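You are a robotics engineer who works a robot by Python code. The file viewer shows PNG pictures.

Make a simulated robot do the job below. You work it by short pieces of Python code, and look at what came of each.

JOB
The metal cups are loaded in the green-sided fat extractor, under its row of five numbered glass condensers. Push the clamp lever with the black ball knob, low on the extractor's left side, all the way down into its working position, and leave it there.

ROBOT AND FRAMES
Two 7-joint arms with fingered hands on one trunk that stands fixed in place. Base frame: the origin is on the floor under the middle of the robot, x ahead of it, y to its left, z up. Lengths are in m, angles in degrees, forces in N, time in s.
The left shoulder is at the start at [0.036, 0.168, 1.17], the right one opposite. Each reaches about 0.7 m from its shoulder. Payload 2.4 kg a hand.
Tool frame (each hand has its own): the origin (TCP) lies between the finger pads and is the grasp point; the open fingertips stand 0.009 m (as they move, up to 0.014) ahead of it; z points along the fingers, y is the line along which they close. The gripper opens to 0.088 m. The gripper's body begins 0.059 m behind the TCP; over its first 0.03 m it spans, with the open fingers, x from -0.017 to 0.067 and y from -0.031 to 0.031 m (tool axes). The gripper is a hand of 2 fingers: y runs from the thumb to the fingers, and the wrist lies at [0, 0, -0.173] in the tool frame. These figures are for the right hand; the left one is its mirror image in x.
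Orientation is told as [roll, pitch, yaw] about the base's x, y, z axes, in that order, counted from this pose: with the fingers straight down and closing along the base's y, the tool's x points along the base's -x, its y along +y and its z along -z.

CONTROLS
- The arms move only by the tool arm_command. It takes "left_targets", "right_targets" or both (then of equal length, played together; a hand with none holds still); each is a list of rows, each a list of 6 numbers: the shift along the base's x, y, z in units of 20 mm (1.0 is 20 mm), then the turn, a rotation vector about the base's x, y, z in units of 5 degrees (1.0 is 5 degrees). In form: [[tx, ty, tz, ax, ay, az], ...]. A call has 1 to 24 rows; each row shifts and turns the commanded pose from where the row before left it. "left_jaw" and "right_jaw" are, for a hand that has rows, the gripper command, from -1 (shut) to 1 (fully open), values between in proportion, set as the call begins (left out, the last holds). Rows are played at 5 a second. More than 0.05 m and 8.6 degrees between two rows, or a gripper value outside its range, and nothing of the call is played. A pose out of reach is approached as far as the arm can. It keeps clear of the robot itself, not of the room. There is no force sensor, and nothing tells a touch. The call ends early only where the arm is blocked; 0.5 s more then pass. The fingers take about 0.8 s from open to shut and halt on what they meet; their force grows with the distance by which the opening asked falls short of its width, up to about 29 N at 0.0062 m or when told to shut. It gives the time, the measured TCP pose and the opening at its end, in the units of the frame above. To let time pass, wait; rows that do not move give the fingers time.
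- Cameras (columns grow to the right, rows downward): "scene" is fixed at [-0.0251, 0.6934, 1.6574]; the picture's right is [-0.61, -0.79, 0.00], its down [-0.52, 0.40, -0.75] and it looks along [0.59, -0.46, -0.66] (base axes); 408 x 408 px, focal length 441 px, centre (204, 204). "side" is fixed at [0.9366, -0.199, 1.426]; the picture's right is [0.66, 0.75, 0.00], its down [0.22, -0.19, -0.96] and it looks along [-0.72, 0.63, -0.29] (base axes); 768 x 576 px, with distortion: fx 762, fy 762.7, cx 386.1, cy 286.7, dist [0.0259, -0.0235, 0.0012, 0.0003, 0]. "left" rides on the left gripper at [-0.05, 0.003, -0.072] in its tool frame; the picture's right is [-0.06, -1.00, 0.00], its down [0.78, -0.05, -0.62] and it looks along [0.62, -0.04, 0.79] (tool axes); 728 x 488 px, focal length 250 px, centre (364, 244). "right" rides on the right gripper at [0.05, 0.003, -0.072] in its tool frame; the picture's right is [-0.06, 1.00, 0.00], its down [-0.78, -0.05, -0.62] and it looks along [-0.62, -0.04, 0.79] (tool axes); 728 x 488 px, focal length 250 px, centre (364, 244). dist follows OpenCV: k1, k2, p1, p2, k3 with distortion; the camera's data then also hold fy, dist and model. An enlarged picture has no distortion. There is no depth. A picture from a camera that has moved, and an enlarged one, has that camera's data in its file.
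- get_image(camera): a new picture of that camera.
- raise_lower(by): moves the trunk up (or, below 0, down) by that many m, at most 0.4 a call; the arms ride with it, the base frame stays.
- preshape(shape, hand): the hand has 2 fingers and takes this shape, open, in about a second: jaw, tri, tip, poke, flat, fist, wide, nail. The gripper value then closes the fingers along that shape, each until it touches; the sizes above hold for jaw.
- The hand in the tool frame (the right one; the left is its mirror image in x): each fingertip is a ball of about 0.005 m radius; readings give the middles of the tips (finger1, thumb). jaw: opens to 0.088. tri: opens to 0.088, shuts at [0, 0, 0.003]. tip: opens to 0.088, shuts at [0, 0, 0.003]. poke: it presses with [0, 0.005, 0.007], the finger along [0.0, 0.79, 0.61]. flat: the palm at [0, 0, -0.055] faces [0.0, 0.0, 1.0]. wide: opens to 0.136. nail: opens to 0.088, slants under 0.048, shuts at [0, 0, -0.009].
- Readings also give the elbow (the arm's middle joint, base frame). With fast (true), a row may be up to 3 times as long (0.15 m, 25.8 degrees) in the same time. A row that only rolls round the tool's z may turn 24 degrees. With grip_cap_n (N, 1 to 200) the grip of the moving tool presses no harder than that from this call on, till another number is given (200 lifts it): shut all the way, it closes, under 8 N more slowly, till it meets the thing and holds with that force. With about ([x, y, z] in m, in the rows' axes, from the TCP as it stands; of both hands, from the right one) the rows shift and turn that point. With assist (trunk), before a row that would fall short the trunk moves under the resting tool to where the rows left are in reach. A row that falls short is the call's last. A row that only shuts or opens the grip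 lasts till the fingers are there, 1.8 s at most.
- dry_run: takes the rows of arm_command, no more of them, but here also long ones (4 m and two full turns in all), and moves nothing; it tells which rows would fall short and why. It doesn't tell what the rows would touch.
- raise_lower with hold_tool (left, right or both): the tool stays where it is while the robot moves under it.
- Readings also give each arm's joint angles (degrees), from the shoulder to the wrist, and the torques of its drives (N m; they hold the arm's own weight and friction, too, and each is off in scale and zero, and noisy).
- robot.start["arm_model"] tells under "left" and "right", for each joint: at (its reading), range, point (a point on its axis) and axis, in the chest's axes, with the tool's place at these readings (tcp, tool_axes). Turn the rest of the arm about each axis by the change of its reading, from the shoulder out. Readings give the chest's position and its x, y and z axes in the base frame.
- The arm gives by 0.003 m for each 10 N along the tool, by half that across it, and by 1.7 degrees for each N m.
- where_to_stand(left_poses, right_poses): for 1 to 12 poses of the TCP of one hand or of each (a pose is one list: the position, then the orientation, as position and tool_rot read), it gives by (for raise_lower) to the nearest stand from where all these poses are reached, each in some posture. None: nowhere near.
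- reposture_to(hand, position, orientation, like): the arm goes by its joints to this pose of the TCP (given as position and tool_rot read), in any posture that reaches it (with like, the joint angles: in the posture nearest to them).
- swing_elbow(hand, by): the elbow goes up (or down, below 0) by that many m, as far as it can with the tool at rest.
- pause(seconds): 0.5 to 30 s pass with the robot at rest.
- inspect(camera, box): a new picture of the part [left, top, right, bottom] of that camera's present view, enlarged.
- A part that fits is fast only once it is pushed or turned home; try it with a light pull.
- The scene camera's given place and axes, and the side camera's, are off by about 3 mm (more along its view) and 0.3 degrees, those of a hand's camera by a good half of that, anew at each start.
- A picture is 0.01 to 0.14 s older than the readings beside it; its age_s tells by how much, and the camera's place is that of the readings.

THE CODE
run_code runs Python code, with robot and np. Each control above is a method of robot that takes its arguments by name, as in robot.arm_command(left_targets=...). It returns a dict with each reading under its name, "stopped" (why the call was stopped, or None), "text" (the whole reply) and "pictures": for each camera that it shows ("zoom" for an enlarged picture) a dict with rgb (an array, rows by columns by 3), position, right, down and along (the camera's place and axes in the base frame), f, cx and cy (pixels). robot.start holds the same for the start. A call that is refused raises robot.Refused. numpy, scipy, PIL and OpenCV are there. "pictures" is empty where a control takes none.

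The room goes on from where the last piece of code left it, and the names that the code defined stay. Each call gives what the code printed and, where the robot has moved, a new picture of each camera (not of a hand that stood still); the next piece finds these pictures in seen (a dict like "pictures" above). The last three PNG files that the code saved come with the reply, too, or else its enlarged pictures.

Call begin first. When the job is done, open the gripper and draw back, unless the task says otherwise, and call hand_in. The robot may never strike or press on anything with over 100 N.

Request:
begin()

```text
The code runs in /workdir/runs/start0.
time_s: 0.0
left_position: [0.3251, 0.3471, 1.2929]
left_tool_rot: [-0.1, 0.0, -0.1]
left_opening: 0.0877
left_shape: jaw
left_fingertips: [[-0.0006, 0.049, 0.0027], [-0.0001, -0.0498, 0.0036]]
left_joint angles: [169.7, 49.9, -142.0, 74.0, -54.4, 115.3, -79.2]
left_joint torques: [4.78, -7.92, 1.94, -1.03, 0.04, 0.06, -0.02]
left_elbow: [0.1006, 0.3643, 1.3471]
right_position: [0.3543, 0.0476, 1.3055]
right_tool_rot: [-0.2, -0.1, 0.0]
right_opening: 0.0881
right_shape: jaw
right_fingertips: [[0.0001, 0.0495, 0.0045], [-0.0008, -0.0489, 0.0035]]
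right_joint angles: [137.8, -0.4, -89.3, 52.8, 127.4, -115.1, -27.9]
right_joint torques: [6.97, 1.16, 1.97, -0.92, -0.01, 0.02, -0.01]
right_elbow: [0.231, -0.138, 1.3581]
trunk travel left (down, up): [-0.4, 0.45]
chest position: [0.0198, 0.0026, 1.1709]
chest axes: [[0.9978, 0.0001, -0.0662], [-0.0002, 1.0, -0.0016], [0.0662, 0.0016, 0.9978]]
at 0 s; pictures: scene, right, left, side
```

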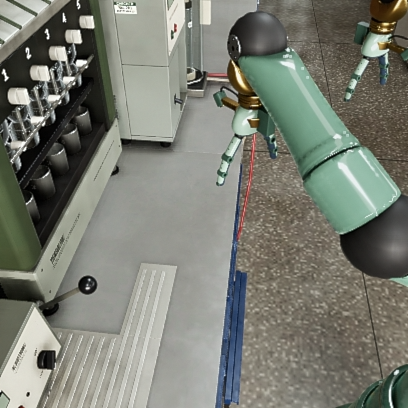

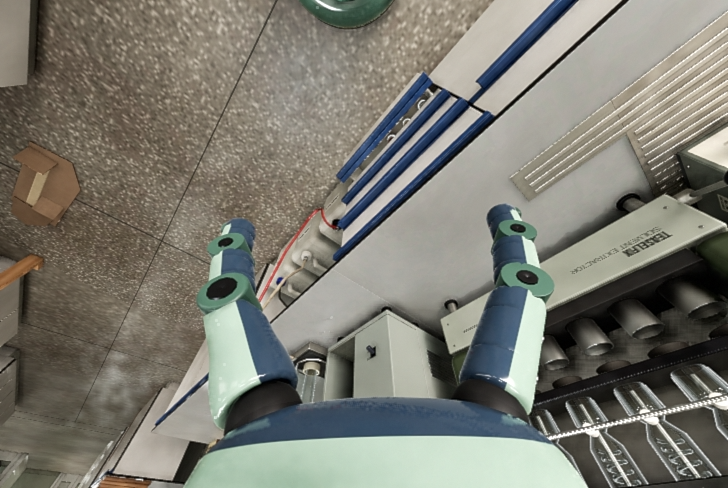

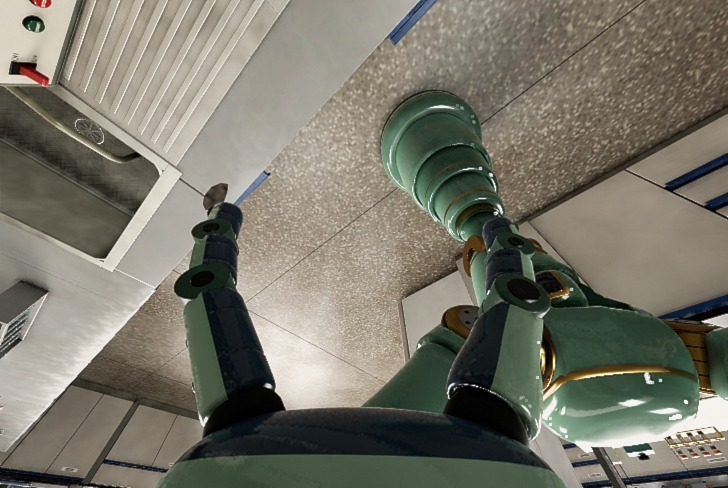

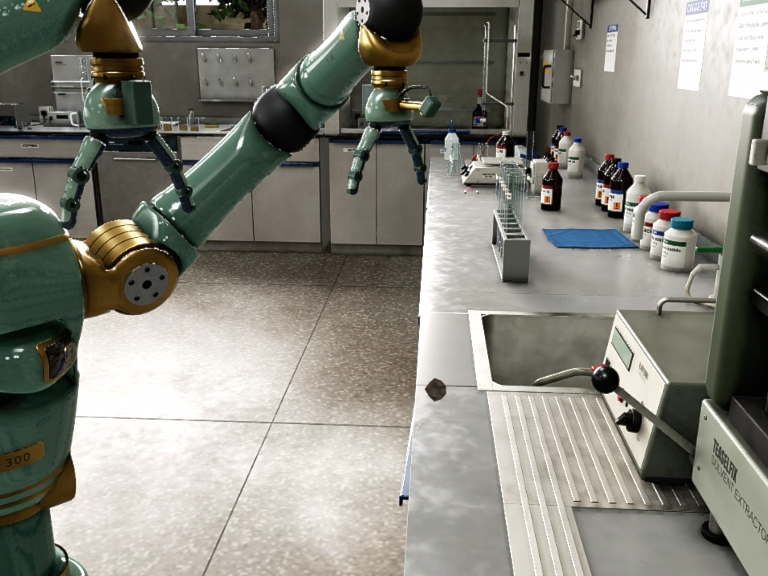

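```python
import numpy as np
from PIL import Image
print(robot.start.keys())
print(robot.start['arm_model'])
for k,v in robot.start['pictures'].items():
    print(k,{a:b for a,b in v.items() if a!='rgb'})
r=robot.inspect(camera='side',box=[560,320,768,540]); print(r['text'])
Image.fromarray(r['pictures']['zoom']['rgb']).save('a.png'); zs=r['pictures']['zoom']
r=robot.inspect(camera='scene',box=[0,230,140,370]); print(r['text'])
Image.fromarray(r['pictures']['zoom']['rgb']).save('b.png'); zc=r['pictures']['zoom']
r=robot.inspect(camera='scene',box=[0,0,300,408]); print(r['text'])
Image.fromarray(r['pictures']['zoom']['rgb']).save('c.png')
```

```text
dict_keys(['stopped', 'text', 'time_s', 'left_position', 'left_tool_rot', 'left_opening', 'left_shape', 'left_fingertips', 'left_joint angles', 'left_joint torques', 'left_elbow', 'right_position', 'right_tool_rot', 'right_opening', 'right_shape', 'right_fingertips', 'right_joint angles', 'right_joint torques', 'right_elbow', 'trunk travel left (down, up)', 'chest position', 'chest axes', 'pictures', 'arm_model'])
{'left': {'at': [169.66, 49.94, -141.97, 73.99, -54.41, 115.32, -79.16], 'range': [[-66.0, 170.0], [-23.0, 147.0], [-147.0, 147.0], [2.0, 144.0], [-164.0, 164.0], [-115.0, 115.0], [-172.0, 172.0]], 'point': [[0.0165, 0.1018, 0.0004], [0.0165, 0.1659, 0.0005], [0.0257, 0.2279, 0.052], [0.0708, 0.3617, 0.181], [0.1357, 0.3713, 0.2342], [0.2811, 0.3423, 0.3169], [0.2849, 0.3424, 0.262]], 'axis': [[0.0001, -1.0, -0.0016], [-0.9843, -0.0004, 0.1766], [-0.1136, -0.7644, -0.6347], [0.4999, 0.5081, -0.7014], [-0.8566, 0.1707, -0.487], [0.1871, 0.9822, 0.0151], [-0.0684, -0.0023, 0.9977]], 'slides': [False, False, False, False, False, False, False], 'tcp': [0.2929, 0.3427, 0.1442], 'tool_axes': [[-0.9977, -0.0004, -0.0684],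 [-0.0005, 1.0, 0.0023], [0.0684, 0.0023, -0.9977]]}, 'right': {'at': [137.77, -0.39, -89.26, 52.78, 127.43, -115.06, -27.94], 'range': [[-66.0, 170.0], [-23.0, 147.0], [-147.0, 147.0], [2.0, 144.0], [-164.0, 164.0], [-115.0, 115.0], [-172.0, 172.0]], 'point': [[0.0165, -0.1056, 0.0001], [0.0166, -0.1697, 0.0], [0.0709, -0.1692, 0.0602], [0.1973, -0.1407, 0.2008], [0.2437, -0.0933, 0.2532], [0.3105, 0.0424, 0.3301], [0.3143, 0.0425, 0.2752]], 'axis': [[0.0001, -1.0, -0.0016], [0.7424, 0.0012, -0.67], [0.67, 0.0056, 0.7424], [-0.7422, -0.0141, 0.67], [0.3939, 0.7997, 0.4532], [0.8816, -0.4681, 0.0598], [0.0686, 0.0019, -0.9976]], 'slides': [False, False, False, False, False, False, False], 'tcp': [0.3224, 0.0427, 0.1574], 'tool_axes': [[-0.9976, -0.0004, -0.0686], [-0.0006, 1.0, 0.0019], [0.0686, 0.0019, -0.9976]]}}
scene {'position': array([-0.0251,  0.6934,  1.6574]), 'right': array([-0.6129, -0.7902,  0.    ]), 'down': array([-0.5214,  0.4044, -0.7514]), 'along': array([ 0.5937, -0.4605, -0.6599]), 'f': 441.1, 'cx': 204.0, 'cy': 204.0, 'age_s': 0.091}
right {'position': array([0.3048, 0.0493, 1.3774]), 'right': array([ 0.0595,  0.9982, -0.0017]), 'down': array([ 0.784 , -0.0457,  0.6191]), 'along': array([ 0.6179, -0.0381, -0.7853]), 'f': 249.9, 'cx': 364.0, 'cy': 244.0, 'age_s': 0.05}
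left {'position': array([0.3758, 0.3503, 1.365 ]), 'right': array([ 0.061 , -0.9981,  0.0016]), 'down': array([-0.7834, -0.0469,  0.6198]), 'along': array([-0.6186, -0.0391, -0.7848]), 'f': 249.9, 'cx': 364.0, 'cy': 244.0, 'age_s': 0.043}
side {'position': array([ 0.9366, -0.199 ,  1.426 ]), 'right': array([0.6579, 0.7531, 0.    ]), 'down': array([ 0.2198, -0.1921, -0.9564]), 'along': array([-0.7203,  0.6293, -0.2919]), 'f': 762.0, 'cx': 386.1, 'cy': 286.7, 'fy': 762.7, 'dist': array([ 0.0259, -0.0235,  0.0012,  0.0003,  0.    ]), 'model': 'radial', 'age_s': 0.038}
2.63 times; it has an f, cx and cy of its own
2.91 times; it has an f, cx and cy of its own
1.00 times; it has an f, cx and cy of its own
at 0 s; pictures: a.png, b.png, c.png
```

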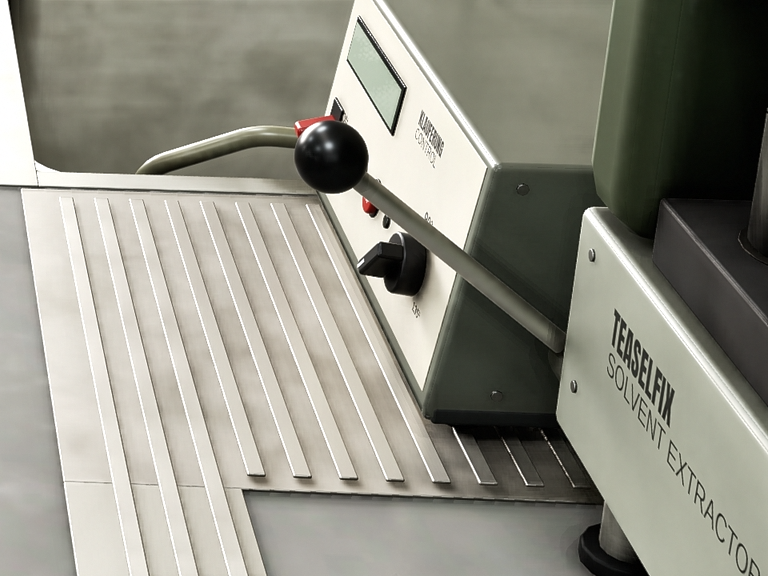

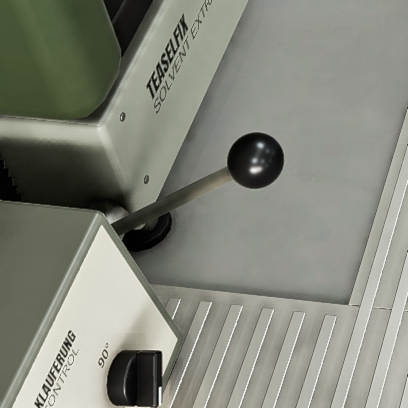

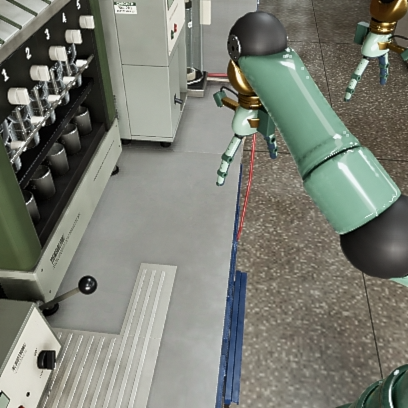

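```python
def ray(p,u,v):
    d=np.array(p['along'])+np.array(p['right'])*(u-p['cx'])/p['f']+np.array(p['down'])*(v-p['cy'])/p.get('fy',p['f'])
    return np.array(p['position']),d/np.linalg.norm(d)
def tri(*rs):
    A=np.zeros((3,3));b=np.zeros(3)
    for o,d in rs:
        M=np.eye(3)-np.outer(d,d);A+=M;b+=M@o
    x=np.linalg.solve(A,b)
    return x,[float(np.linalg.norm(np.cross(x-o,d))) for o,d in rs]
def proj(p,x):
    d=np.array(x)-np.array(p['position']);z=d@p['along']
    return np.array([p['cx']+p['f']*(d@p['right'])/z,p['cy']+p.get('fy',p['f'])*(d@p['down'])/z])
def onz(r,z):
    o,d=r;return o+d*(z-o[2])/d[2]
np.set_printoptions(precision=4,suppress=True)
print({a:b for a,b in zs.items() if a!='rgb'});print({a:b for a,b in zc.items() if a!='rgb'})
ball,e=tri(ray(zs,331,157),ray(zc,255.5,160));print('ball',ball,e, 'radius',37/zs['f']*np.linalg.norm(ball-zs['position']),28.5/zc['f']*np.linalg.norm(ball-zc['position']))
print('screw up',tri(ray(zs,591,255),ray(zc,122,117)))
print('screw low',tri(ray(zs,573,386),ray(zc,146.5,180)))
print('drain corner',tri(ray(zs,243,490),ray(zc,351,305)))
print('ctl top corner',tri(ray(zs,495,166),ray(zc,100,211)))
print('ctl bottom corner',tri(ray(zs,425,418),ray(zc,182,340)))
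# rod planes
def pl(p,a,b):
    o,d1=ray(p,*a);_,d2=ray(p,*b);n=np.cross(d1,d2);return n/np.linalg.norm(n)
n1=pl(zs,(365,183),(555,340));n2=pl(zc,(228,174),(120,226))
d=np.cross(n1,n2);d/=np.linalg.norm(d);print(d)
```

```text
{'position': array([ 0.9366, -0.199 ,  1.426 ]), 'right': array([0.6579, 0.7531, 0.    ]), 'down': array([ 0.2198, -0.1921, -0.9564]), 'along': array([-0.7203,  0.6293, -0.2919]), 'f': 2005.1, 'cx': -244.1, 'cy': -86.6, 'age_s': 0.038}
{'position': array([-0.0251,  0.6934,  1.6574]), 'right': array([-0.6129, -0.7902,  0.    ]), 'down': array([-0.5214,  0.4044, -0.7514]), 'along': array([ 0.5937, -0.4605, -0.6599]), 'f': 1285.5, 'cx': 594.5, 'cy': -75.8, 'age_s': 0.091}
ball [0.4739 0.5574 1.0518] [0.0018085864425328372, 0.0018085864425327184] radius 0.01775927179212683 0.01765673636236458
screw up (array([0.5778, 0.6032, 1.0265]), [0.0017320637388125873, 0.001732063738812642])
screw low (array([0.5778, 0.6027, 0.9618]), [0.0015917135451876021, 0.0015917135451874633])
drain corner (array([0.4612, 0.5256, 0.8838]), [0.000559053118224381, 0.0005590531182242205])
ctl top corner (array([0.5095, 0.6424, 1.0345]), [0.0020497233132133015, 0.0020497233132134346])
ctl bottom corner (array([0.4958, 0.6282, 0.8982]), [0.0019506569080500293, 0.0019506569080499573])
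[-0.5615 -0.5349  0.6313]
at 0 s; pictures: none, as the robot has not moved
```

```python
from scipy.spatial.transform import Rotation as Rot
R0=np.diag([-1.,1,-1])
def Rof(rpy): return Rot.from_euler('xyz',rpy,degrees=True).as_matrix()@R0
S=robot.start['pictures']
a=onz(ray(S['side'],424,240),0.884);b=onz(ray(S['side'],405,572),0.884);print(a,b,np.degrees(np.arctan2(*(a-b)[1::-1])))
a=onz(ray(S['scene'],176,266),0.884);b=onz(ray(S['scene'],146,405),0.884);print(a,b,np.degrees(np.arctan2(*(b-a)[1::-1])))
a,_=tri(ray(S['scene'],121,142),ray(S['right'],441,320)); print(a,_)
st=robot.start
def rows_to(st,pos,rpy,hand='left',step=0.03,astep=6,n=None):
    p0=np.array(st[hand+'_position']);Ra=Rof(st[hand+'_tool_rot']);Rb=Rof(rpy)
    rv=Rot.from_matrix(Rb@Ra.T).as_rotvec(degrees=True);dp=np.array(pos)-p0
    if n is None: n=int(max(1,np.ceil(np.linalg.norm(dp)/step),np.ceil(np.linalg.norm(rv)/astep)))
    return [list(map(float,np.r_[dp/n/0.02,rv/n/5]))]*n
yaw=44
fw=np.array([np.cos(np.radians(yaw)),np.sin(np.radians(yaw)),0]);lf=np.array([-fw[1],fw[0],0]);up=np.array([0,0,1.])
rpy=[0,-45,yaw]
zt=Rof(rpy)[:,2]
pre=ball-0.10*zt+0.02*up
print(pre)
print(robot.dry_run(left_targets=rows_to(st,pre,rpy))['text'])
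print(robot.where_to_stand(left_poses=[list(map(float,np.r_[p,rpy])) for p in [pre,ball,ball-0.04*fw-0.1*up,ball-0.035*fw-0.15*up]])['text'])
```

```text
[-0.6918  1.3771  0.884 ] [0.4179 0.2817 0.884 ] 135.36956879654974
[0.54   0.3363 0.884 ] [0.3119 0.5604 0.884 ] 135.4989359796261
[0.9441 0.2337 0.9556] [0.0123380791860827, 0.01233807918608278]
[0.423  0.5082 1.1425]
every row is in reach
left fingertips at the last pose, as now bent (base frame): [[0.389, 0.543, 1.141], [0.458, 0.472, 1.141]]
by: -0.1
at 0 s; pictures: scene, side
```

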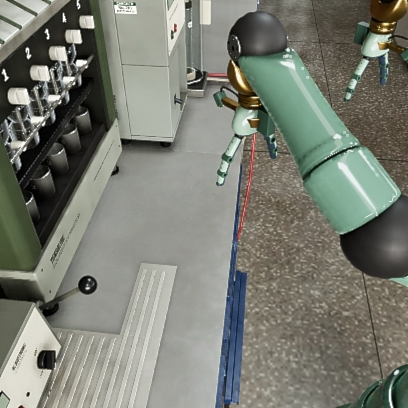

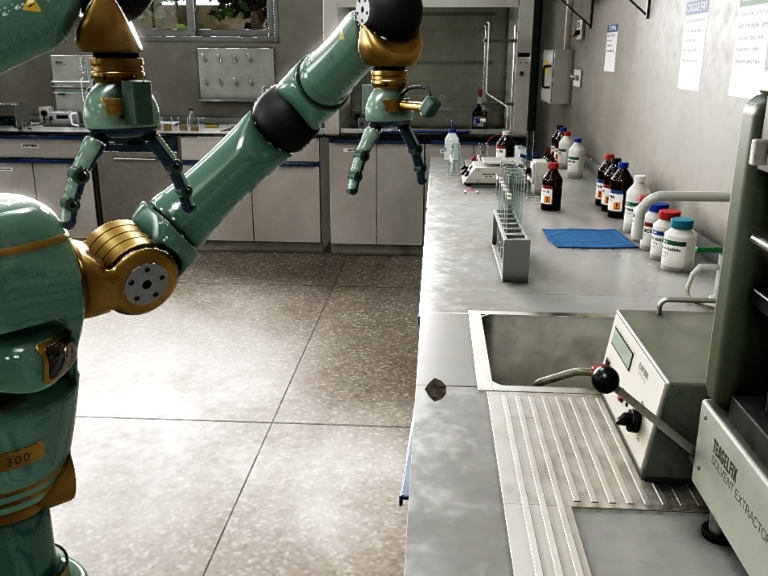

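```python
yaw=45.4
fw=np.array([np.cos(np.radians(yaw)),np.sin(np.radians(yaw)),0]);lf=np.array([-fw[1],fw[0],0])
for p_ in (-40,-45,-55,-65):
    print(p_,robot.where_to_stand(left_poses=[list(map(float,np.r_[p,[0,p_,yaw]])) for p in [pre,ball,ball-0.04*fw-0.1*up,ball-0.035*fw-0.15*up]])['text'])
st=robot.raise_lower(by=-0.1);print(st['text'])
rpy=[0,-50,yaw];zt=Rof(rpy)[:,2]
pre=ball-0.11*zt+0.01*up
print(robot.dry_run(left_targets=rows_to(st,pre,rpy))['text'])
```

```text
-40 by: -0.1
-45 by: -0.1
-55 by: -0.1
-65 by: -0.1
time_s: 2.3
left_position: [0.3431, 0.3472, 1.1788]
left_tool_rot: [0.1, 2.5, 0.0]
left_opening: 0.0877
left_shape: jaw
left_fingertips: [[-0.0006, 0.049, 0.0027], [-0.0001, -0.0498, 0.0036]]
left_joint angles: [170.2, 50.2, -142.0, 74.6, -54.6, 115.1, -78.9]
left_joint torques: [5.01, -7.59, 2.04, -1.09, 0.04, 0.05, -0.03]
left_elbow: [0.1228, 0.3646, 1.2442]
right_position: [0.355, 0.0454, 1.2049]
right_tool_rot: [-0.2, 0.0, 0.0]
right_opening: 0.0881
right_shape: jaw
right_fingertips: [[0.0001, 0.0495, 0.0045], [-0.0002, -0.0488, 0.0023]]
right_joint angles: [140.4, 1.3, -86.5, 57.4, 127.4, -115.0, -24.0]
right_joint torques: [6.9, 1.01, 2.1, -1.09, 0.0, 0.03, -0.03]
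right_elbow: [0.2461, -0.1452, 1.2573]
trunk travel left (down, up): [-0.3, 0.55]
chest position: [0.0325, 0.0009, 1.0721]
chest axes: [[0.9931, -0.0002, -0.1169], [0.0, 1.0, -0.0016], [0.1169, 0.0016, 0.9931]]
the left hand was carried 0.018 m aside
every row is in reach
left fingertips at the last pose, as now bent (base frame): [[0.38, 0.531, 1.131], [0.45, 0.462, 1.131]]
at 2 s; pictures: scene, right, left, side
```

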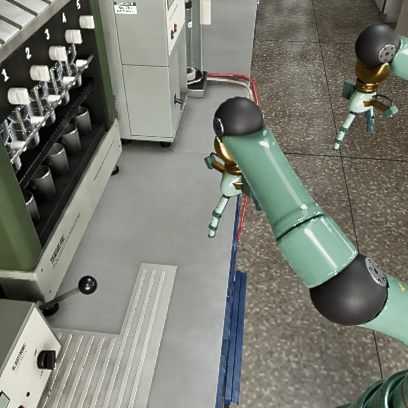

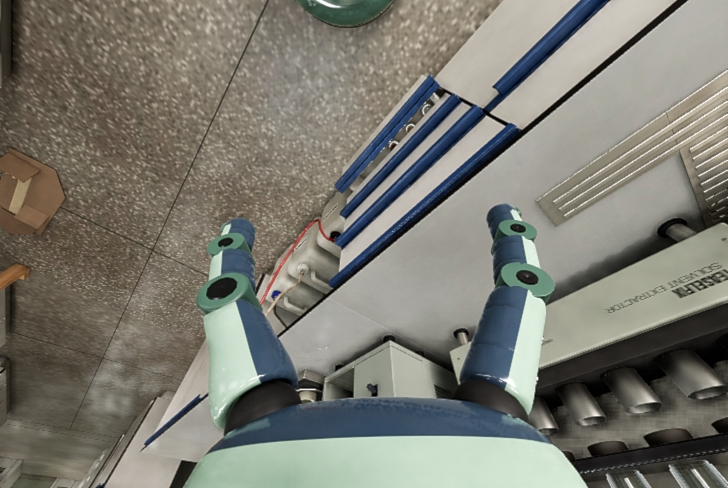

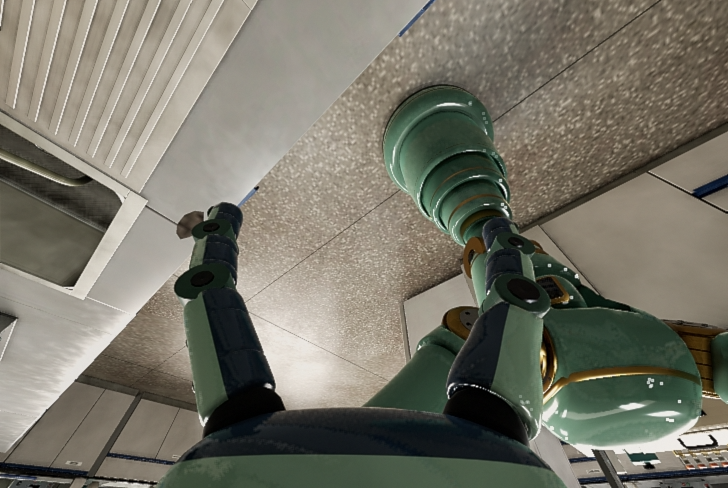

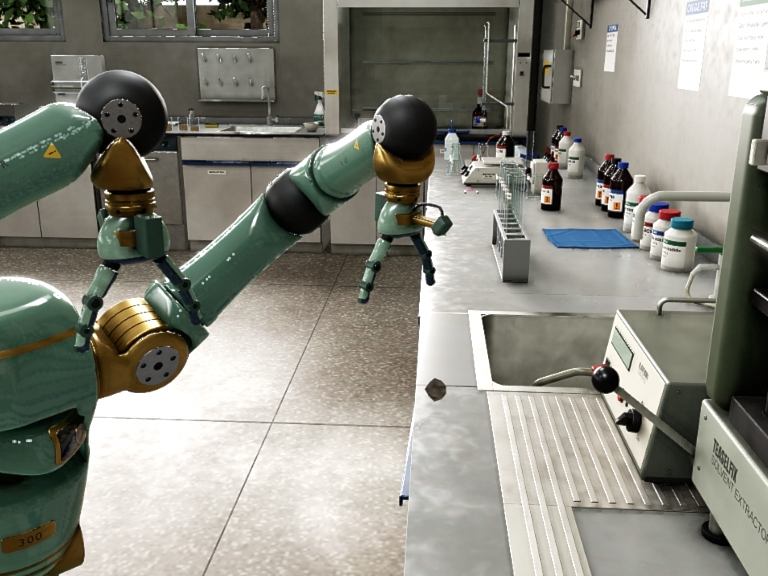

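```python
st=robot.arm_command(left_targets=rows_to(st,pre,rpy,step=0.02,astep=4));print(st['text'])
```

```text
time_s: 7.1
left_position: [0.4124, 0.4953, 1.1332]
left_tool_rot: [-0.2, -50.0, 45.5]
left_opening: 0.0877
left_shape: jaw
left_fingertips: [[-0.0006, 0.049, 0.0027], [-0.0001, -0.0498, 0.0036]]
left_joint angles: [154.7, 79.3, -118.2, 93.7, -119.4, 87.9, -40.0]
left_joint torques: [4.51, -9.62, 2.71, -0.39, -0.02, 0.02, -0.05]
left_elbow: [0.0988, 0.4307, 1.1248]
right_position: [0.3551, 0.0455, 1.2047]
right_tool_rot: [-0.2, 0.0, 0.0]
right_opening: 0.0881
right_shape: jaw
right_fingertips: [[0.0001, 0.0495, 0.0045], [-0.0002, -0.0488, 0.0023]]
right_joint angles: [140.8, 1.1, -86.4, 56.6, 127.4, -115.5, -24.3]
right_joint torques: [6.74, 0.94, 2.07, -0.96, 0.01, 0.02, -0.03]
right_elbow: [0.2411, -0.1455, 1.2595]
left joints allow a turn about the tool's z of: [130.0, -210.0]
trunk travel left (down, up): [-0.3, 0.55]
chest position: [0.0332, 0.001, 1.0693]
chest axes: [[0.993, -0.0002, -0.1185], [0.0, 1.0, -0.002], [0.1185, 0.002, 0.993]]
at 7 s; pictures: scene, left, side
```

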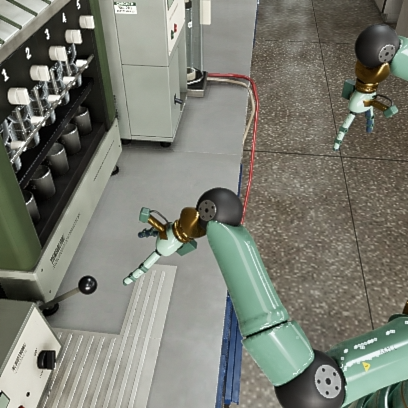

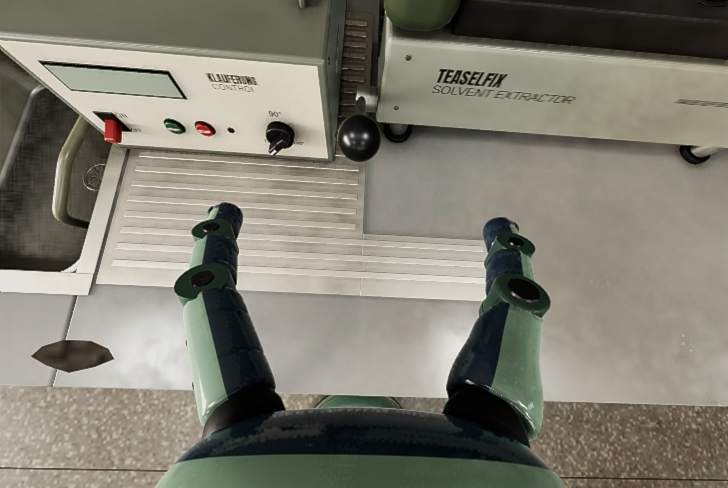

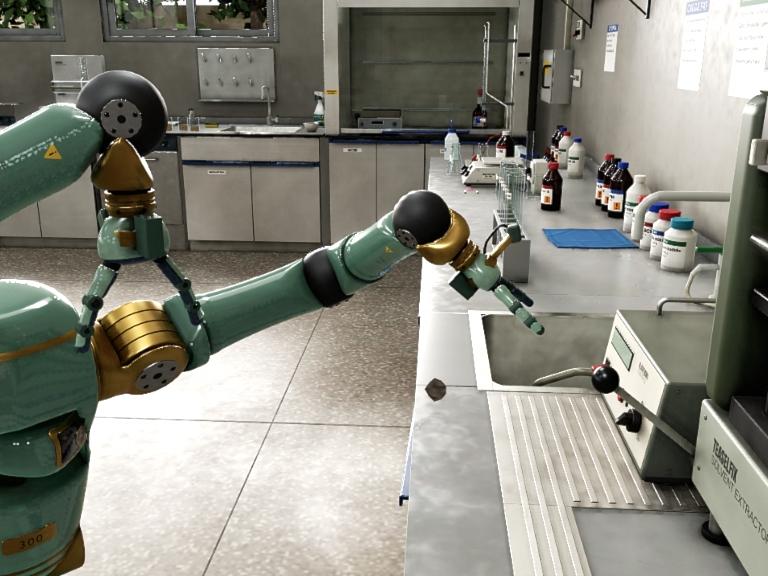

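```python
r=robot.inspect(camera='left',box=[300,60,420,180]); zl=r['pictures']['zoom'];print(r['text'],{a:b for a,b in zl.items() if a!='rgb'})
Image.fromarray(zl['rgb']).save('a.png')
r=robot.inspect(camera='scene',box=[20,265,100,335]); zc2=r['pictures']['zoom']
Image.fromarray(zc2['rgb']).resize((zc2['rgb'].shape[1]*2,zc2['rgb'].shape[0]*2),Image.LANCZOS).save('b.png');print(zc2['rgb'].shape)
r=robot.inspect(camera='side',box=[580,355,720,480]); zs2=r['pictures']['zoom']
Image.fromarray(zs2['rgb']).save('c.png')
```

```text
4.07 times; it has an f, cx and cy of its own {'position': array([0.3951, 0.4812, 1.2171]), 'right': array([ 0.7365, -0.6747,  0.0478]), 'down': array([-0.6543, -0.7285, -0.2027]), 'along': array([ 0.1716,  0.1179, -0.9781]), 'f': 1016.1, 'cx': 380.3, 'cy': 748.3, 'age_s': 0.025}
(408, 408, 3)
at 7 s; pictures: a.png, b.png, c.png
```

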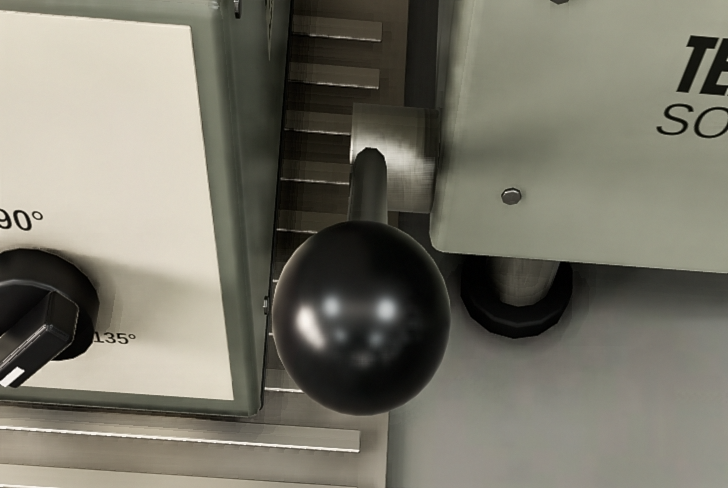

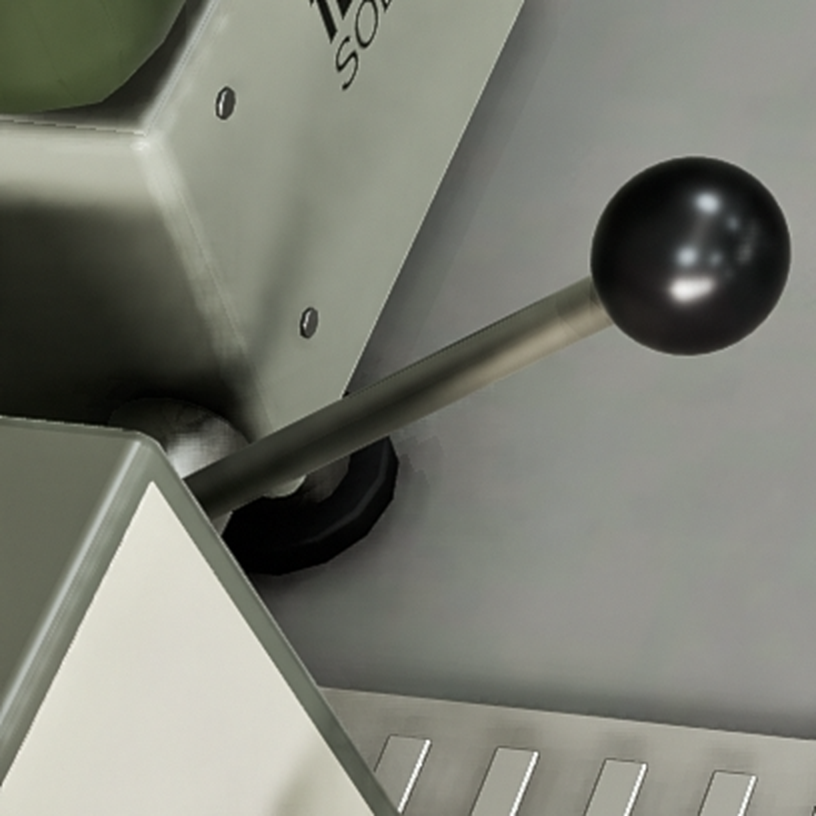

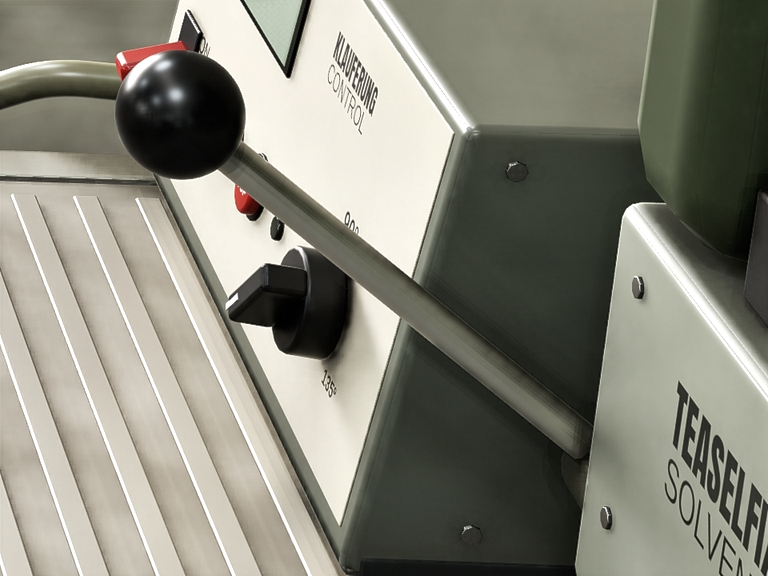

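```python
rb=[ray(zl,361.5,317.5),ray(zs2,180.5,115),ray(zc2,691/2,255.5/2)]
ball,e=tri(*rb);print(ball,e)
print('l+s',tri(rb[0],rb[1]),'l+c',tri(rb[0],rb[2]))
def loc(p): return np.array([p@fw,p@lf,p[2]])
def onl(r,l):
    o,d=r;return o+d*(l-o@lf)/(d@lf)
l0=ball@lf
print('ball loc',loc(ball))
for uv in [(180.5,115),(235,158),(410,301),(578,440)]:
    print(uv,loc(onl(ray(zs2,*uv),l0)))
b0=loc(onl(ray(zs2,180.5,115),l0));b1=loc(onl(ray(zs2,578,440),l0));dd=(b1-b0)/np.linalg.norm(b1-b0);print(dd,np.degrees(np.arctan2(-dd[2],dd[0])))
dw=dd[0]*fw+dd[2]*up
for L in (0.14,0.15,0.16,0.17,0.18,0.19):
    print(L,proj(zl,ball+L*dw),proj(zs2,ball+L*dw),2*proj(zc2,ball+L*dw),2*proj(zc2,ball+L*dw-0.02*lf))
print('screw',[loc(tri(ray(zl,511,196),ray(zs2,605,517),ray(zc2,309/2,322/2))[0])])
```

```text
[0.4737 0.5591 1.0527] [0.0028543117336345884, 0.003091365994981725, 0.000851127221332095]
l+s (array([0.4733, 0.5599, 1.0518]), [0.002890193707035842, 0.0028901937070357764]) l+c (array([0.4725, 0.5596, 1.0565]), [0.0008663299264341227, 0.0008663299264341984])
ball loc [0.7307 0.0553 1.0527]
(180.5, 115) [0.7285 0.0553 1.0505]
(235, 158) [0.7435 0.0553 1.0386]
(410, 301) [0.7925 0.0553 0.9988]
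(578, 440) [0.8406 0.0553 0.9593]
[ 0.7757  0.     -0.6311] 39.131638579054965
0.14 [370.7195 180.9014] [575.2969 422.6457] [200.4356 508.127 ] [242.904  418.7616]
0.15 [370.9107 174.2078] [602.2177 444.6762] [168.4829 524.2352] [211.2717 435.0988]
0.16 [371.0922 167.8517] [629.0589 466.6414] [136.9019 540.156 ] [180.0008 451.2493]
0.17 [371.2647 161.8083] [655.8206 488.5417] [105.6861 555.8927] [149.0852 467.2164]
0.18 [371.429  156.0551] [682.5033 510.3774] [ 74.8292 571.4484] [118.5189 483.003 ]
0.19 [371.5856 150.5717] [709.1073 532.1486] [ 44.3251 586.8263] [ 88.2961 498.6122]
screw [array([0.8357, 0.013 , 0.9629])]
at 7 s; pictures: none, as the robot has not moved
```

```python
p2=ball+0.075*up-0.0*fw
st=robot.arm_command(left_targets=rows_to(st,p2,rpy,step=0.015));print(st['text'])
P=st['pictures']['left'];print(proj(P,ball),proj(P,ball+0.16*dw))
c=(proj(P,ball)+proj(P,ball+0.16*dw))/2
r=robot.inspect(camera='left',box=[int(c[0]-80),int(c[1]-70),int(c[0]+80),int(c[1]+90)]); zl2=r['pictures']['zoom']
Image.fromarray(zl2['rgb']).save('a.png')
```

```text
time_s: 8.9
left_position: [0.4743, 0.56, 1.128]
left_tool_rot: [-0.2, -50.0, 45.5]
left_opening: 0.0877
left_shape: jaw
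left_fingertips: [[-0.0006, 0.049, 0.0027], [-0.0001, -0.0498, 0.0036]]
left_joint angles: [142.0, 66.4, -118.2, 62.0, -111.7, 69.7, -52.1]
left_joint torques: [6.36, -7.37, 2.26, 0.06, -0.09, -0.06, 0.03]
left_elbow: [0.1499, 0.4072, 1.1497]
right_position: [0.355, 0.0455, 1.2048]
right_tool_rot: [-0.2, 0.0, 0.0]
right_opening: 0.0881
right_shape: jaw
right_fingertips: [[0.0001, 0.0495, 0.0045], [-0.0002, -0.0488, 0.0023]]
right_joint angles: [140.8, 1.1, -86.4, 56.7, 127.5, -115.5, -24.2]
right_joint torques: [6.8, 1.09, 1.97, -1.01, 0.01, 0.02, -0.04]
right_elbow: [0.2442, -0.1467, 1.2565]
left joints allow a turn about the tool's z of: [120.0, -230.0]
trunk travel left (down, up): [-0.3, 0.55]
chest position: [0.0334, 0.001, 1.0693]
chest axes: [[0.9929, -0.0002, -0.1188], [0.0, 1.0, -0.002], [0.1188, 0.002, 0.9929]]
Traceback (most recent call last):
  File "code8", line 4, in <module>
    P=st['pictures']['left'];print(proj(P,ball),proj(P,ball+0.16*dw))
      ~~~~~~~~~~~~~~^^^^^^^^
KeyError: 'left'
at 9 s; pictures: scene, left, side
```

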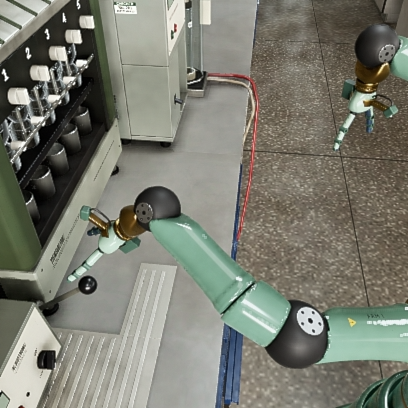

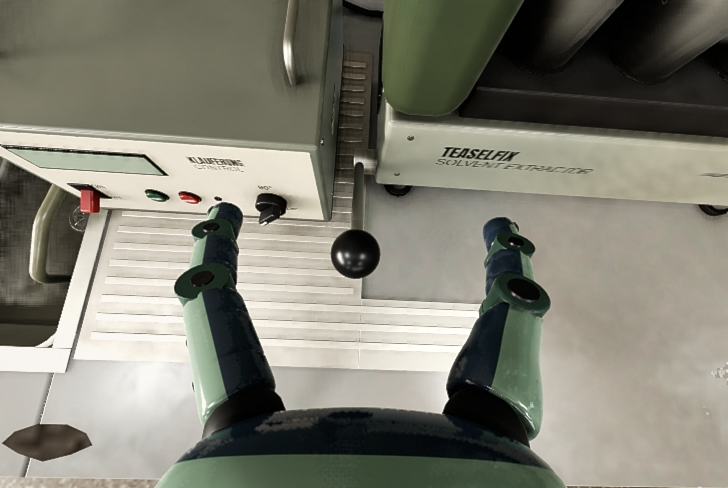

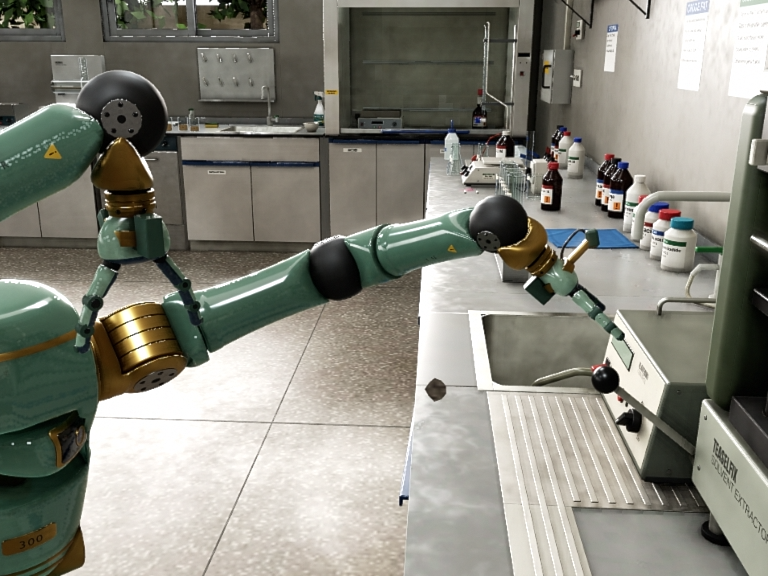

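```python
r=robot.inspect(camera='left',box=[290,140,430,290]); zl2=r['pictures']['zoom']
Image.fromarray(zl2['rgb']).save('a.png')
r=robot.inspect(camera='left',box=[325,125,405,205]); zl3=r['pictures']['zoom']
Image.fromarray(zl3['rgb']).save('b.png')
```

```text
at 9 s; pictures: a.png, b.png
```

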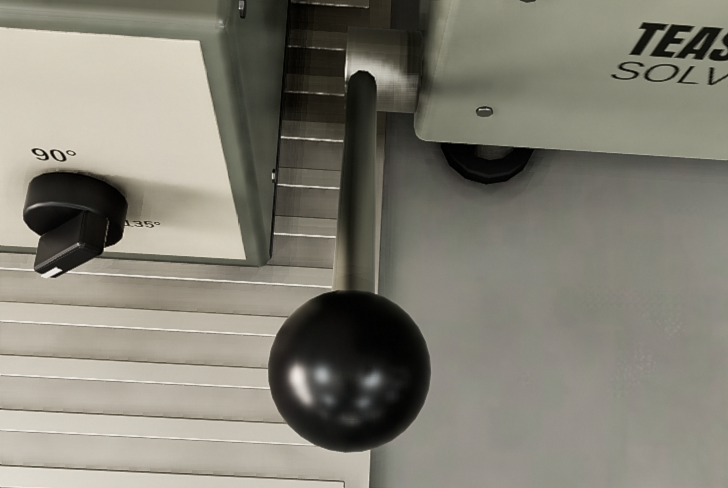

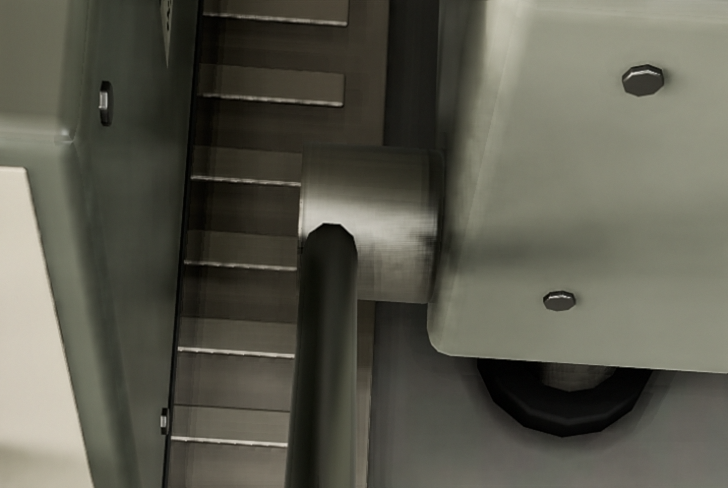

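```python
b2,e=tri(ray(zl,361.5,318.5),ray(zl2,349.5,370.5));print('ball',b2,loc(b2),e)
print('r',81/zl2['f']*((b2-zl2['position'])@zl2['along']))
h,e=tri(ray(zl,369,157),ray(zl3,329,222));print('hub',h,loc(h),e)
s_,e=tri(ray(zl,511,196),ray(zl3,559,299));print('screw',loc(s_),e)
d=loc(h)-loc(b2);print(d,np.linalg.norm(d),np.degrees(np.arctan2(-d[2],d[0])))
# hub on the rod line
for L in (0.15,0.16,0.165,0.17,0.175):
    print(L,proj(zl,b2+L*dw),proj(zl3,b2+L*dw))
for n_,uv in (('ctl knob tip',None),):pass
k,e=tri(ray(zl,12,378),ray(zl2,52,272));print('ctl knob',loc(k),e)
k,e=tri(ray(zl,262,414),ray(zl2,269,264));print('ctl corner',loc(k),e)
```

```text
ball [0.4778 0.5643 1.0475] [0.7373 0.056  1.0475] [0.0002577710050545139, 0.00025777100505480614]
r 0.016738423501469306
hub [0.5684 0.6554 0.9436] [0.8658 0.0555 0.9436] [0.0004922815063795251, 0.0004922815063793728]
screw [0.8474 0.0121 0.9528] [0.0005813722141736615, 0.000581372214173787]
[ 0.1284 -0.0005 -0.1039] 0.16518227570377625 38.95713806597824
0.15 [368.7348 168.0205] [322.7404 254.8428]
0.16 [368.9663 161.9466] [323.4608 234.4705]
0.165 [369.0779 159.0208] [323.8068 224.6849]
0.17 [369.1867 156.1656] [324.1438 215.1525]
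0.175 [369.293  153.3784] [324.4723 205.8636]
ctl knob [0.7854 0.1587 0.9388] [0.00024751692016704204, 0.0002475169201668946]
ctl corner [0.807  0.0894 0.8887] [6.12940743576901e-05, 6.129407435759663e-05]
at 9 s; pictures: none, as the robot has not moved
```

```python
from PIL import ImageDraw
def tips(st):
    R=Rof(st['left_tool_rot']);return [np.array(st['left_position'])+R@np.array(t) for t in st['left_fingertips']]
def mark(z,pts,fn,s=1):
    im=Image.fromarray(z['rgb']);im=im.resize((im.width*s,im.height*s),Image.LANCZOS);d=ImageDraw.Draw(im)
    for p,c in pts:
        u,v=proj(z,p)*s;d.line([u-6,v,u+6,v],fill=c);d.line([u,v-6,u,v+6],fill=c)
    im.save(fn)
pts=[(t,'red') for t in tips(st)]+[(b2,'yellow'),(ball,'cyan'),(h,'yellow')]
z=robot.inspect(camera='side',box=[540,280,700,410])['pictures']['zoom'];mark(z,pts,'a.png')
z=robot.inspect(camera='scene',box=[40,210,140,310])['pictures']['zoom'];mark(z,pts,'b.png',2)
z=robot.get_image(camera='left')['pictures']['left'];mark(z,pts,'c.png',2)
```

```text
at 9 s; pictures: a.png, b.png, c.png
```

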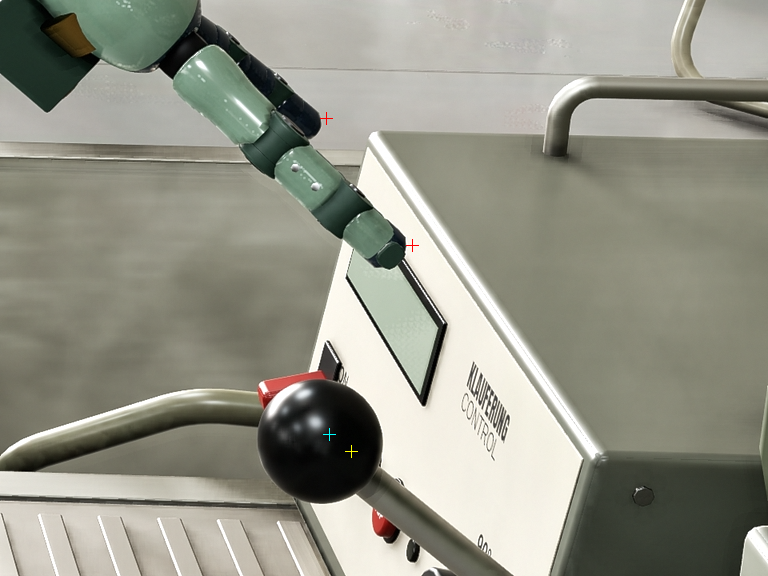

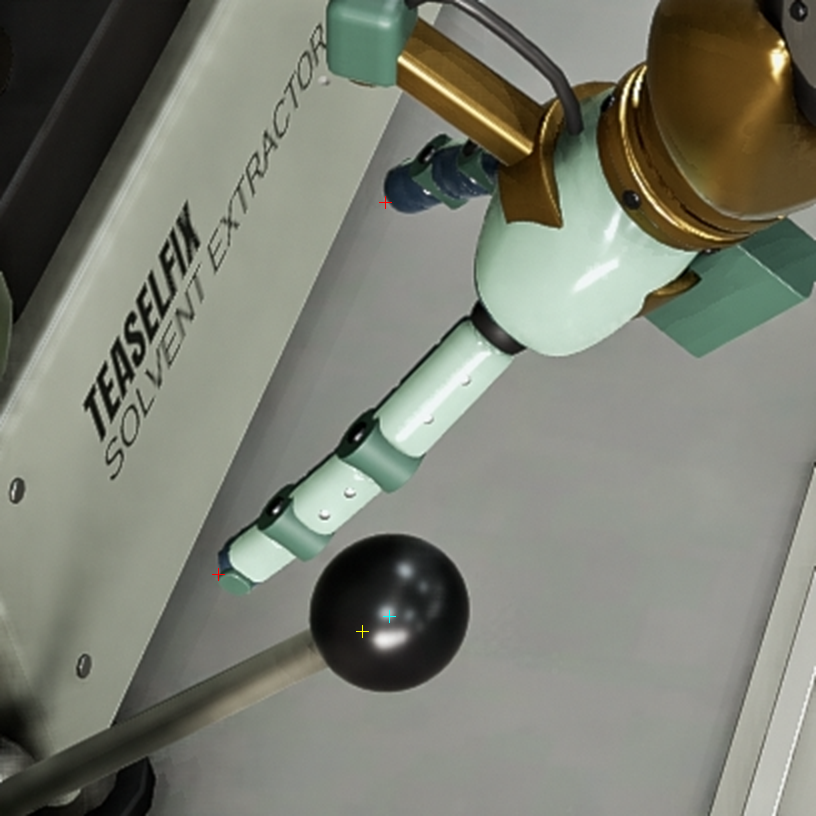

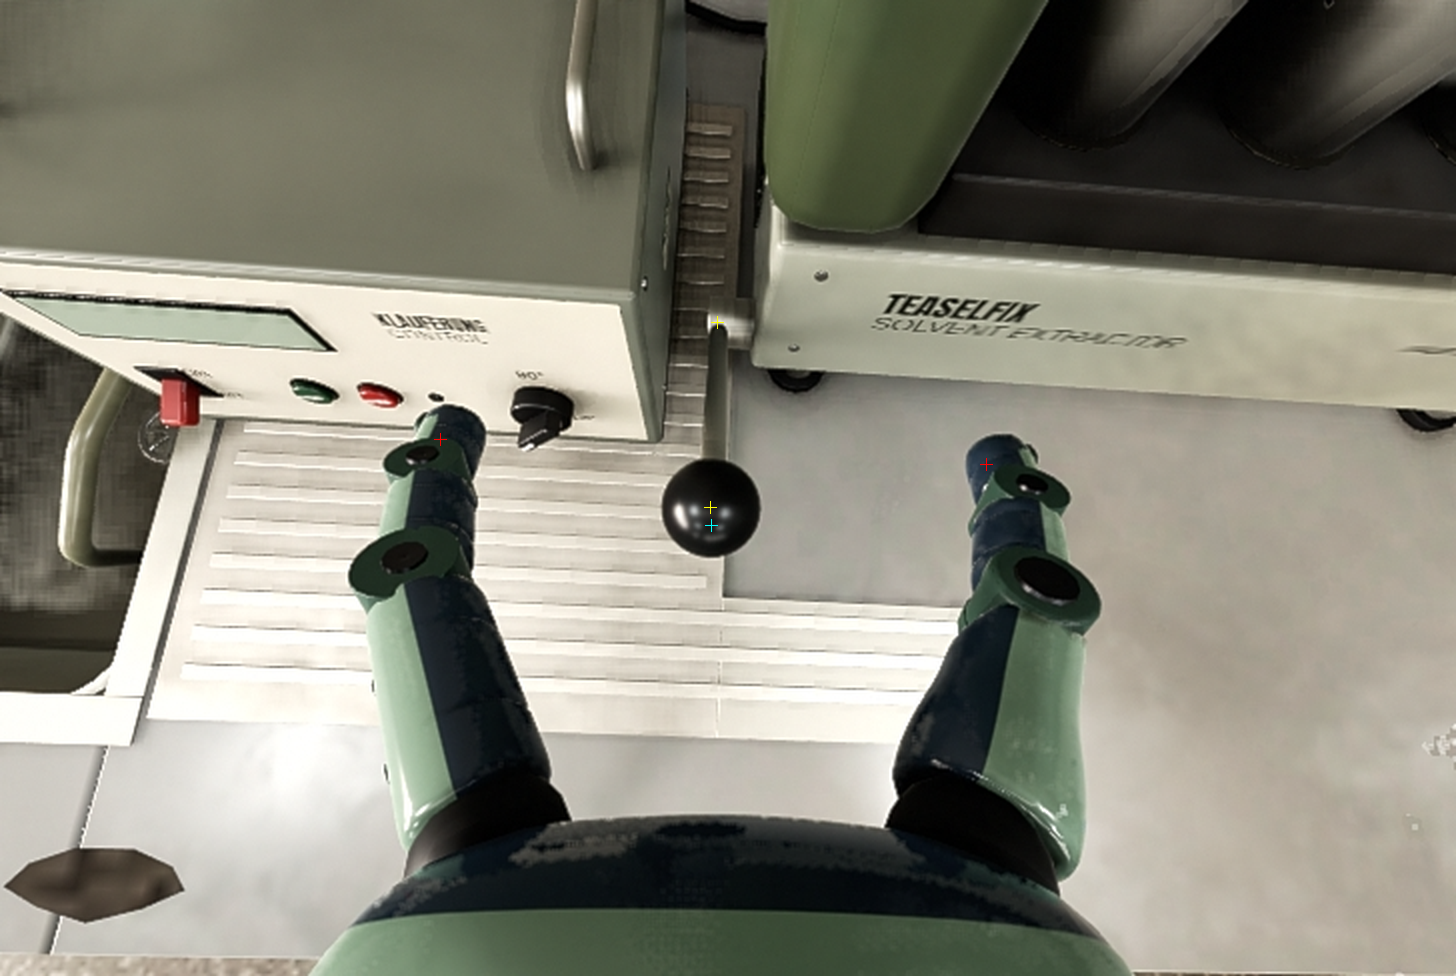

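```python
def W(f,l,z): return f*fw+l*lf+z*up
B=W(0.7363,0.056,1.0487);L=0.165;th0=39.0
PIV=B+L*(np.cos(np.radians(th0))*fw-np.sin(np.radians(th0))*up)
def ballat(th): return PIV+L*(-np.cos(np.radians(th))*fw+np.sin(np.radians(th))*up)
def pitchat(th): return -30-0.65*(th0-th)
def path(st,poses):
    rows=[];s={'left_position':st['left_position'],'left_tool_rot':st['left_tool_rot']}
    for p,r,n in poses:
        rows+=rows_to(s,p,r,n=n);s={'left_position':p,'left_tool_rot':r}
    return rows
rp=[0,-30,yaw];zt=Rof(rp)[:,2]
poses=[(B-0.04*zt,rp,4),(B,rp,2)]+[(ballat(t),[0,pitchat(t),yaw],1) for t in np.arange(34,-17,-5)]
print(robot.dry_run(left_targets=path(st,poses))['text'])
print(loc(PIV))
```

```text
every row is in reach
left fingertips at the last pose, as now bent (base frame): [[0.423, 0.576, 0.898], [0.493, 0.507, 0.898]]
[0.8645 0.056  0.9449]
at 9 s; pictures: scene, side
```

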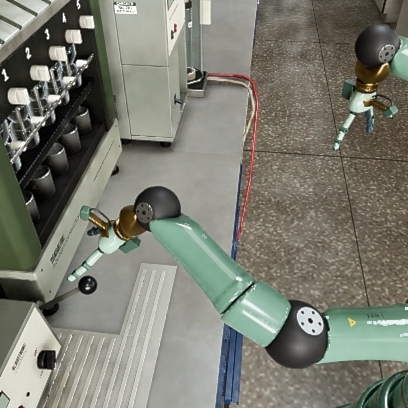

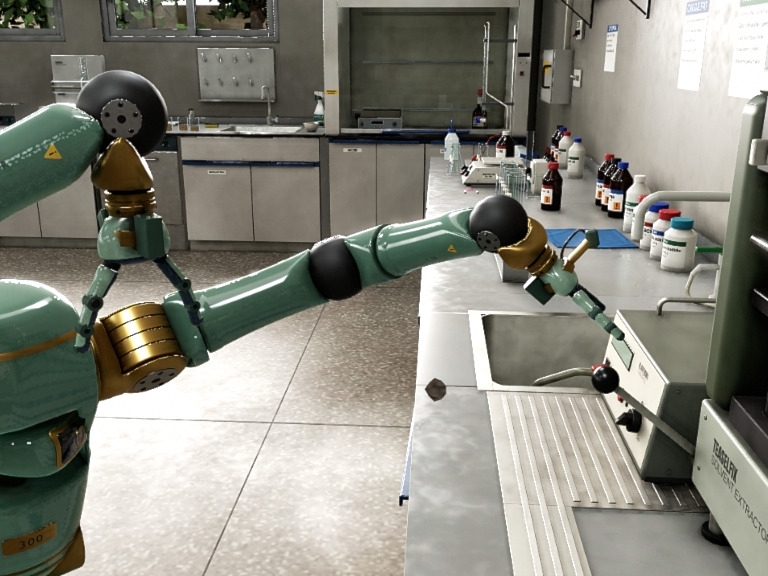

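```python
cups0=robot.inspect(camera='scene',box=[0,20,130,240])['pictures']['zoom']
st=robot.arm_command(left_targets=path(st,[(B-0.04*zt,rp,6)]),left_jaw=0.45)
st=robot.arm_command(left_targets=path(st,[(B+0.001*zt,rp,5)]));print(st['text'])
def look(extra=[]):
    pts=[(t,'red') for t in tips(st)]+extra
    c=proj(S['side'],st['left_position']);c=np.clip(c,[90,70],[678,506])
    z1=robot.inspect(camera='side',box=[int(c[0]-70),int(c[1]-70),int(c[0]+110),int(c[1]+70)])['pictures']['zoom'];mark(z1,pts,'a.png')
    c=proj(S['scene'],st['left_position']);c=np.clip(c,[60,50],[358,358])
    z2=robot.inspect(camera='scene',box=[int(c[0]-60),int(c[1]-50),int(c[0]+40),int(c[1]+50)])['pictures']['zoom'];mark(z2,pts,'b.png',2)
    return z1,z2
z1,z2=look([(B,'yellow')])
Image.fromarray(cups0['rgb']).resize((816,816),Image.LANCZOS).save('c.png')
```

```text
time_s: 12.7
left_position: [0.4777, 0.5659, 1.0475]
left_tool_rot: [0.3, -30.0, 45.1]
left_opening: 0.0614
left_shape: jaw
left_fingertips: [[-0.0004, 0.037, 0.0036], [0.0001, -0.0366, 0.0027]]
left_joint angles: [126.3, 57.4, -114.8, 37.0, -92.7, 74.9, -67.4]
left_joint torques: [7.13, -5.68, 1.65, -0.3, -0.01, -0.04, 0.01]
left_elbow: [0.2006, 0.3831, 1.14]
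right_position: [0.355, 0.0456, 1.2048]
right_tool_rot: [-0.2, 0.0, 0.0]
right_opening: 0.0881
right_shape: jaw
right_fingertips: [[0.0001, 0.0495, 0.0045], [-0.0002, -0.0488, 0.0023]]
right_joint angles: [140.8, 1.1, -86.4, 56.8, 127.5, -115.5, -24.2]
right_joint torques: [6.65, 0.79, 1.95, -1.01, 0.01, 0.03, -0.05]
right_elbow: [0.2415, -0.1453, 1.2575]
left joints allow a turn about the tool's z of: [100.0, -240.0]
trunk travel left (down, up): [-0.3, 0.55]
chest position: [0.0336, 0.0011, 1.0693]
chest axes: [[0.9929, -0.0003, -0.1189], [0.0, 1.0, -0.002], [0.1189, 0.002, 0.9929]]
at 13 s; pictures: scene, left, side, a.png, b.png, c.png
```

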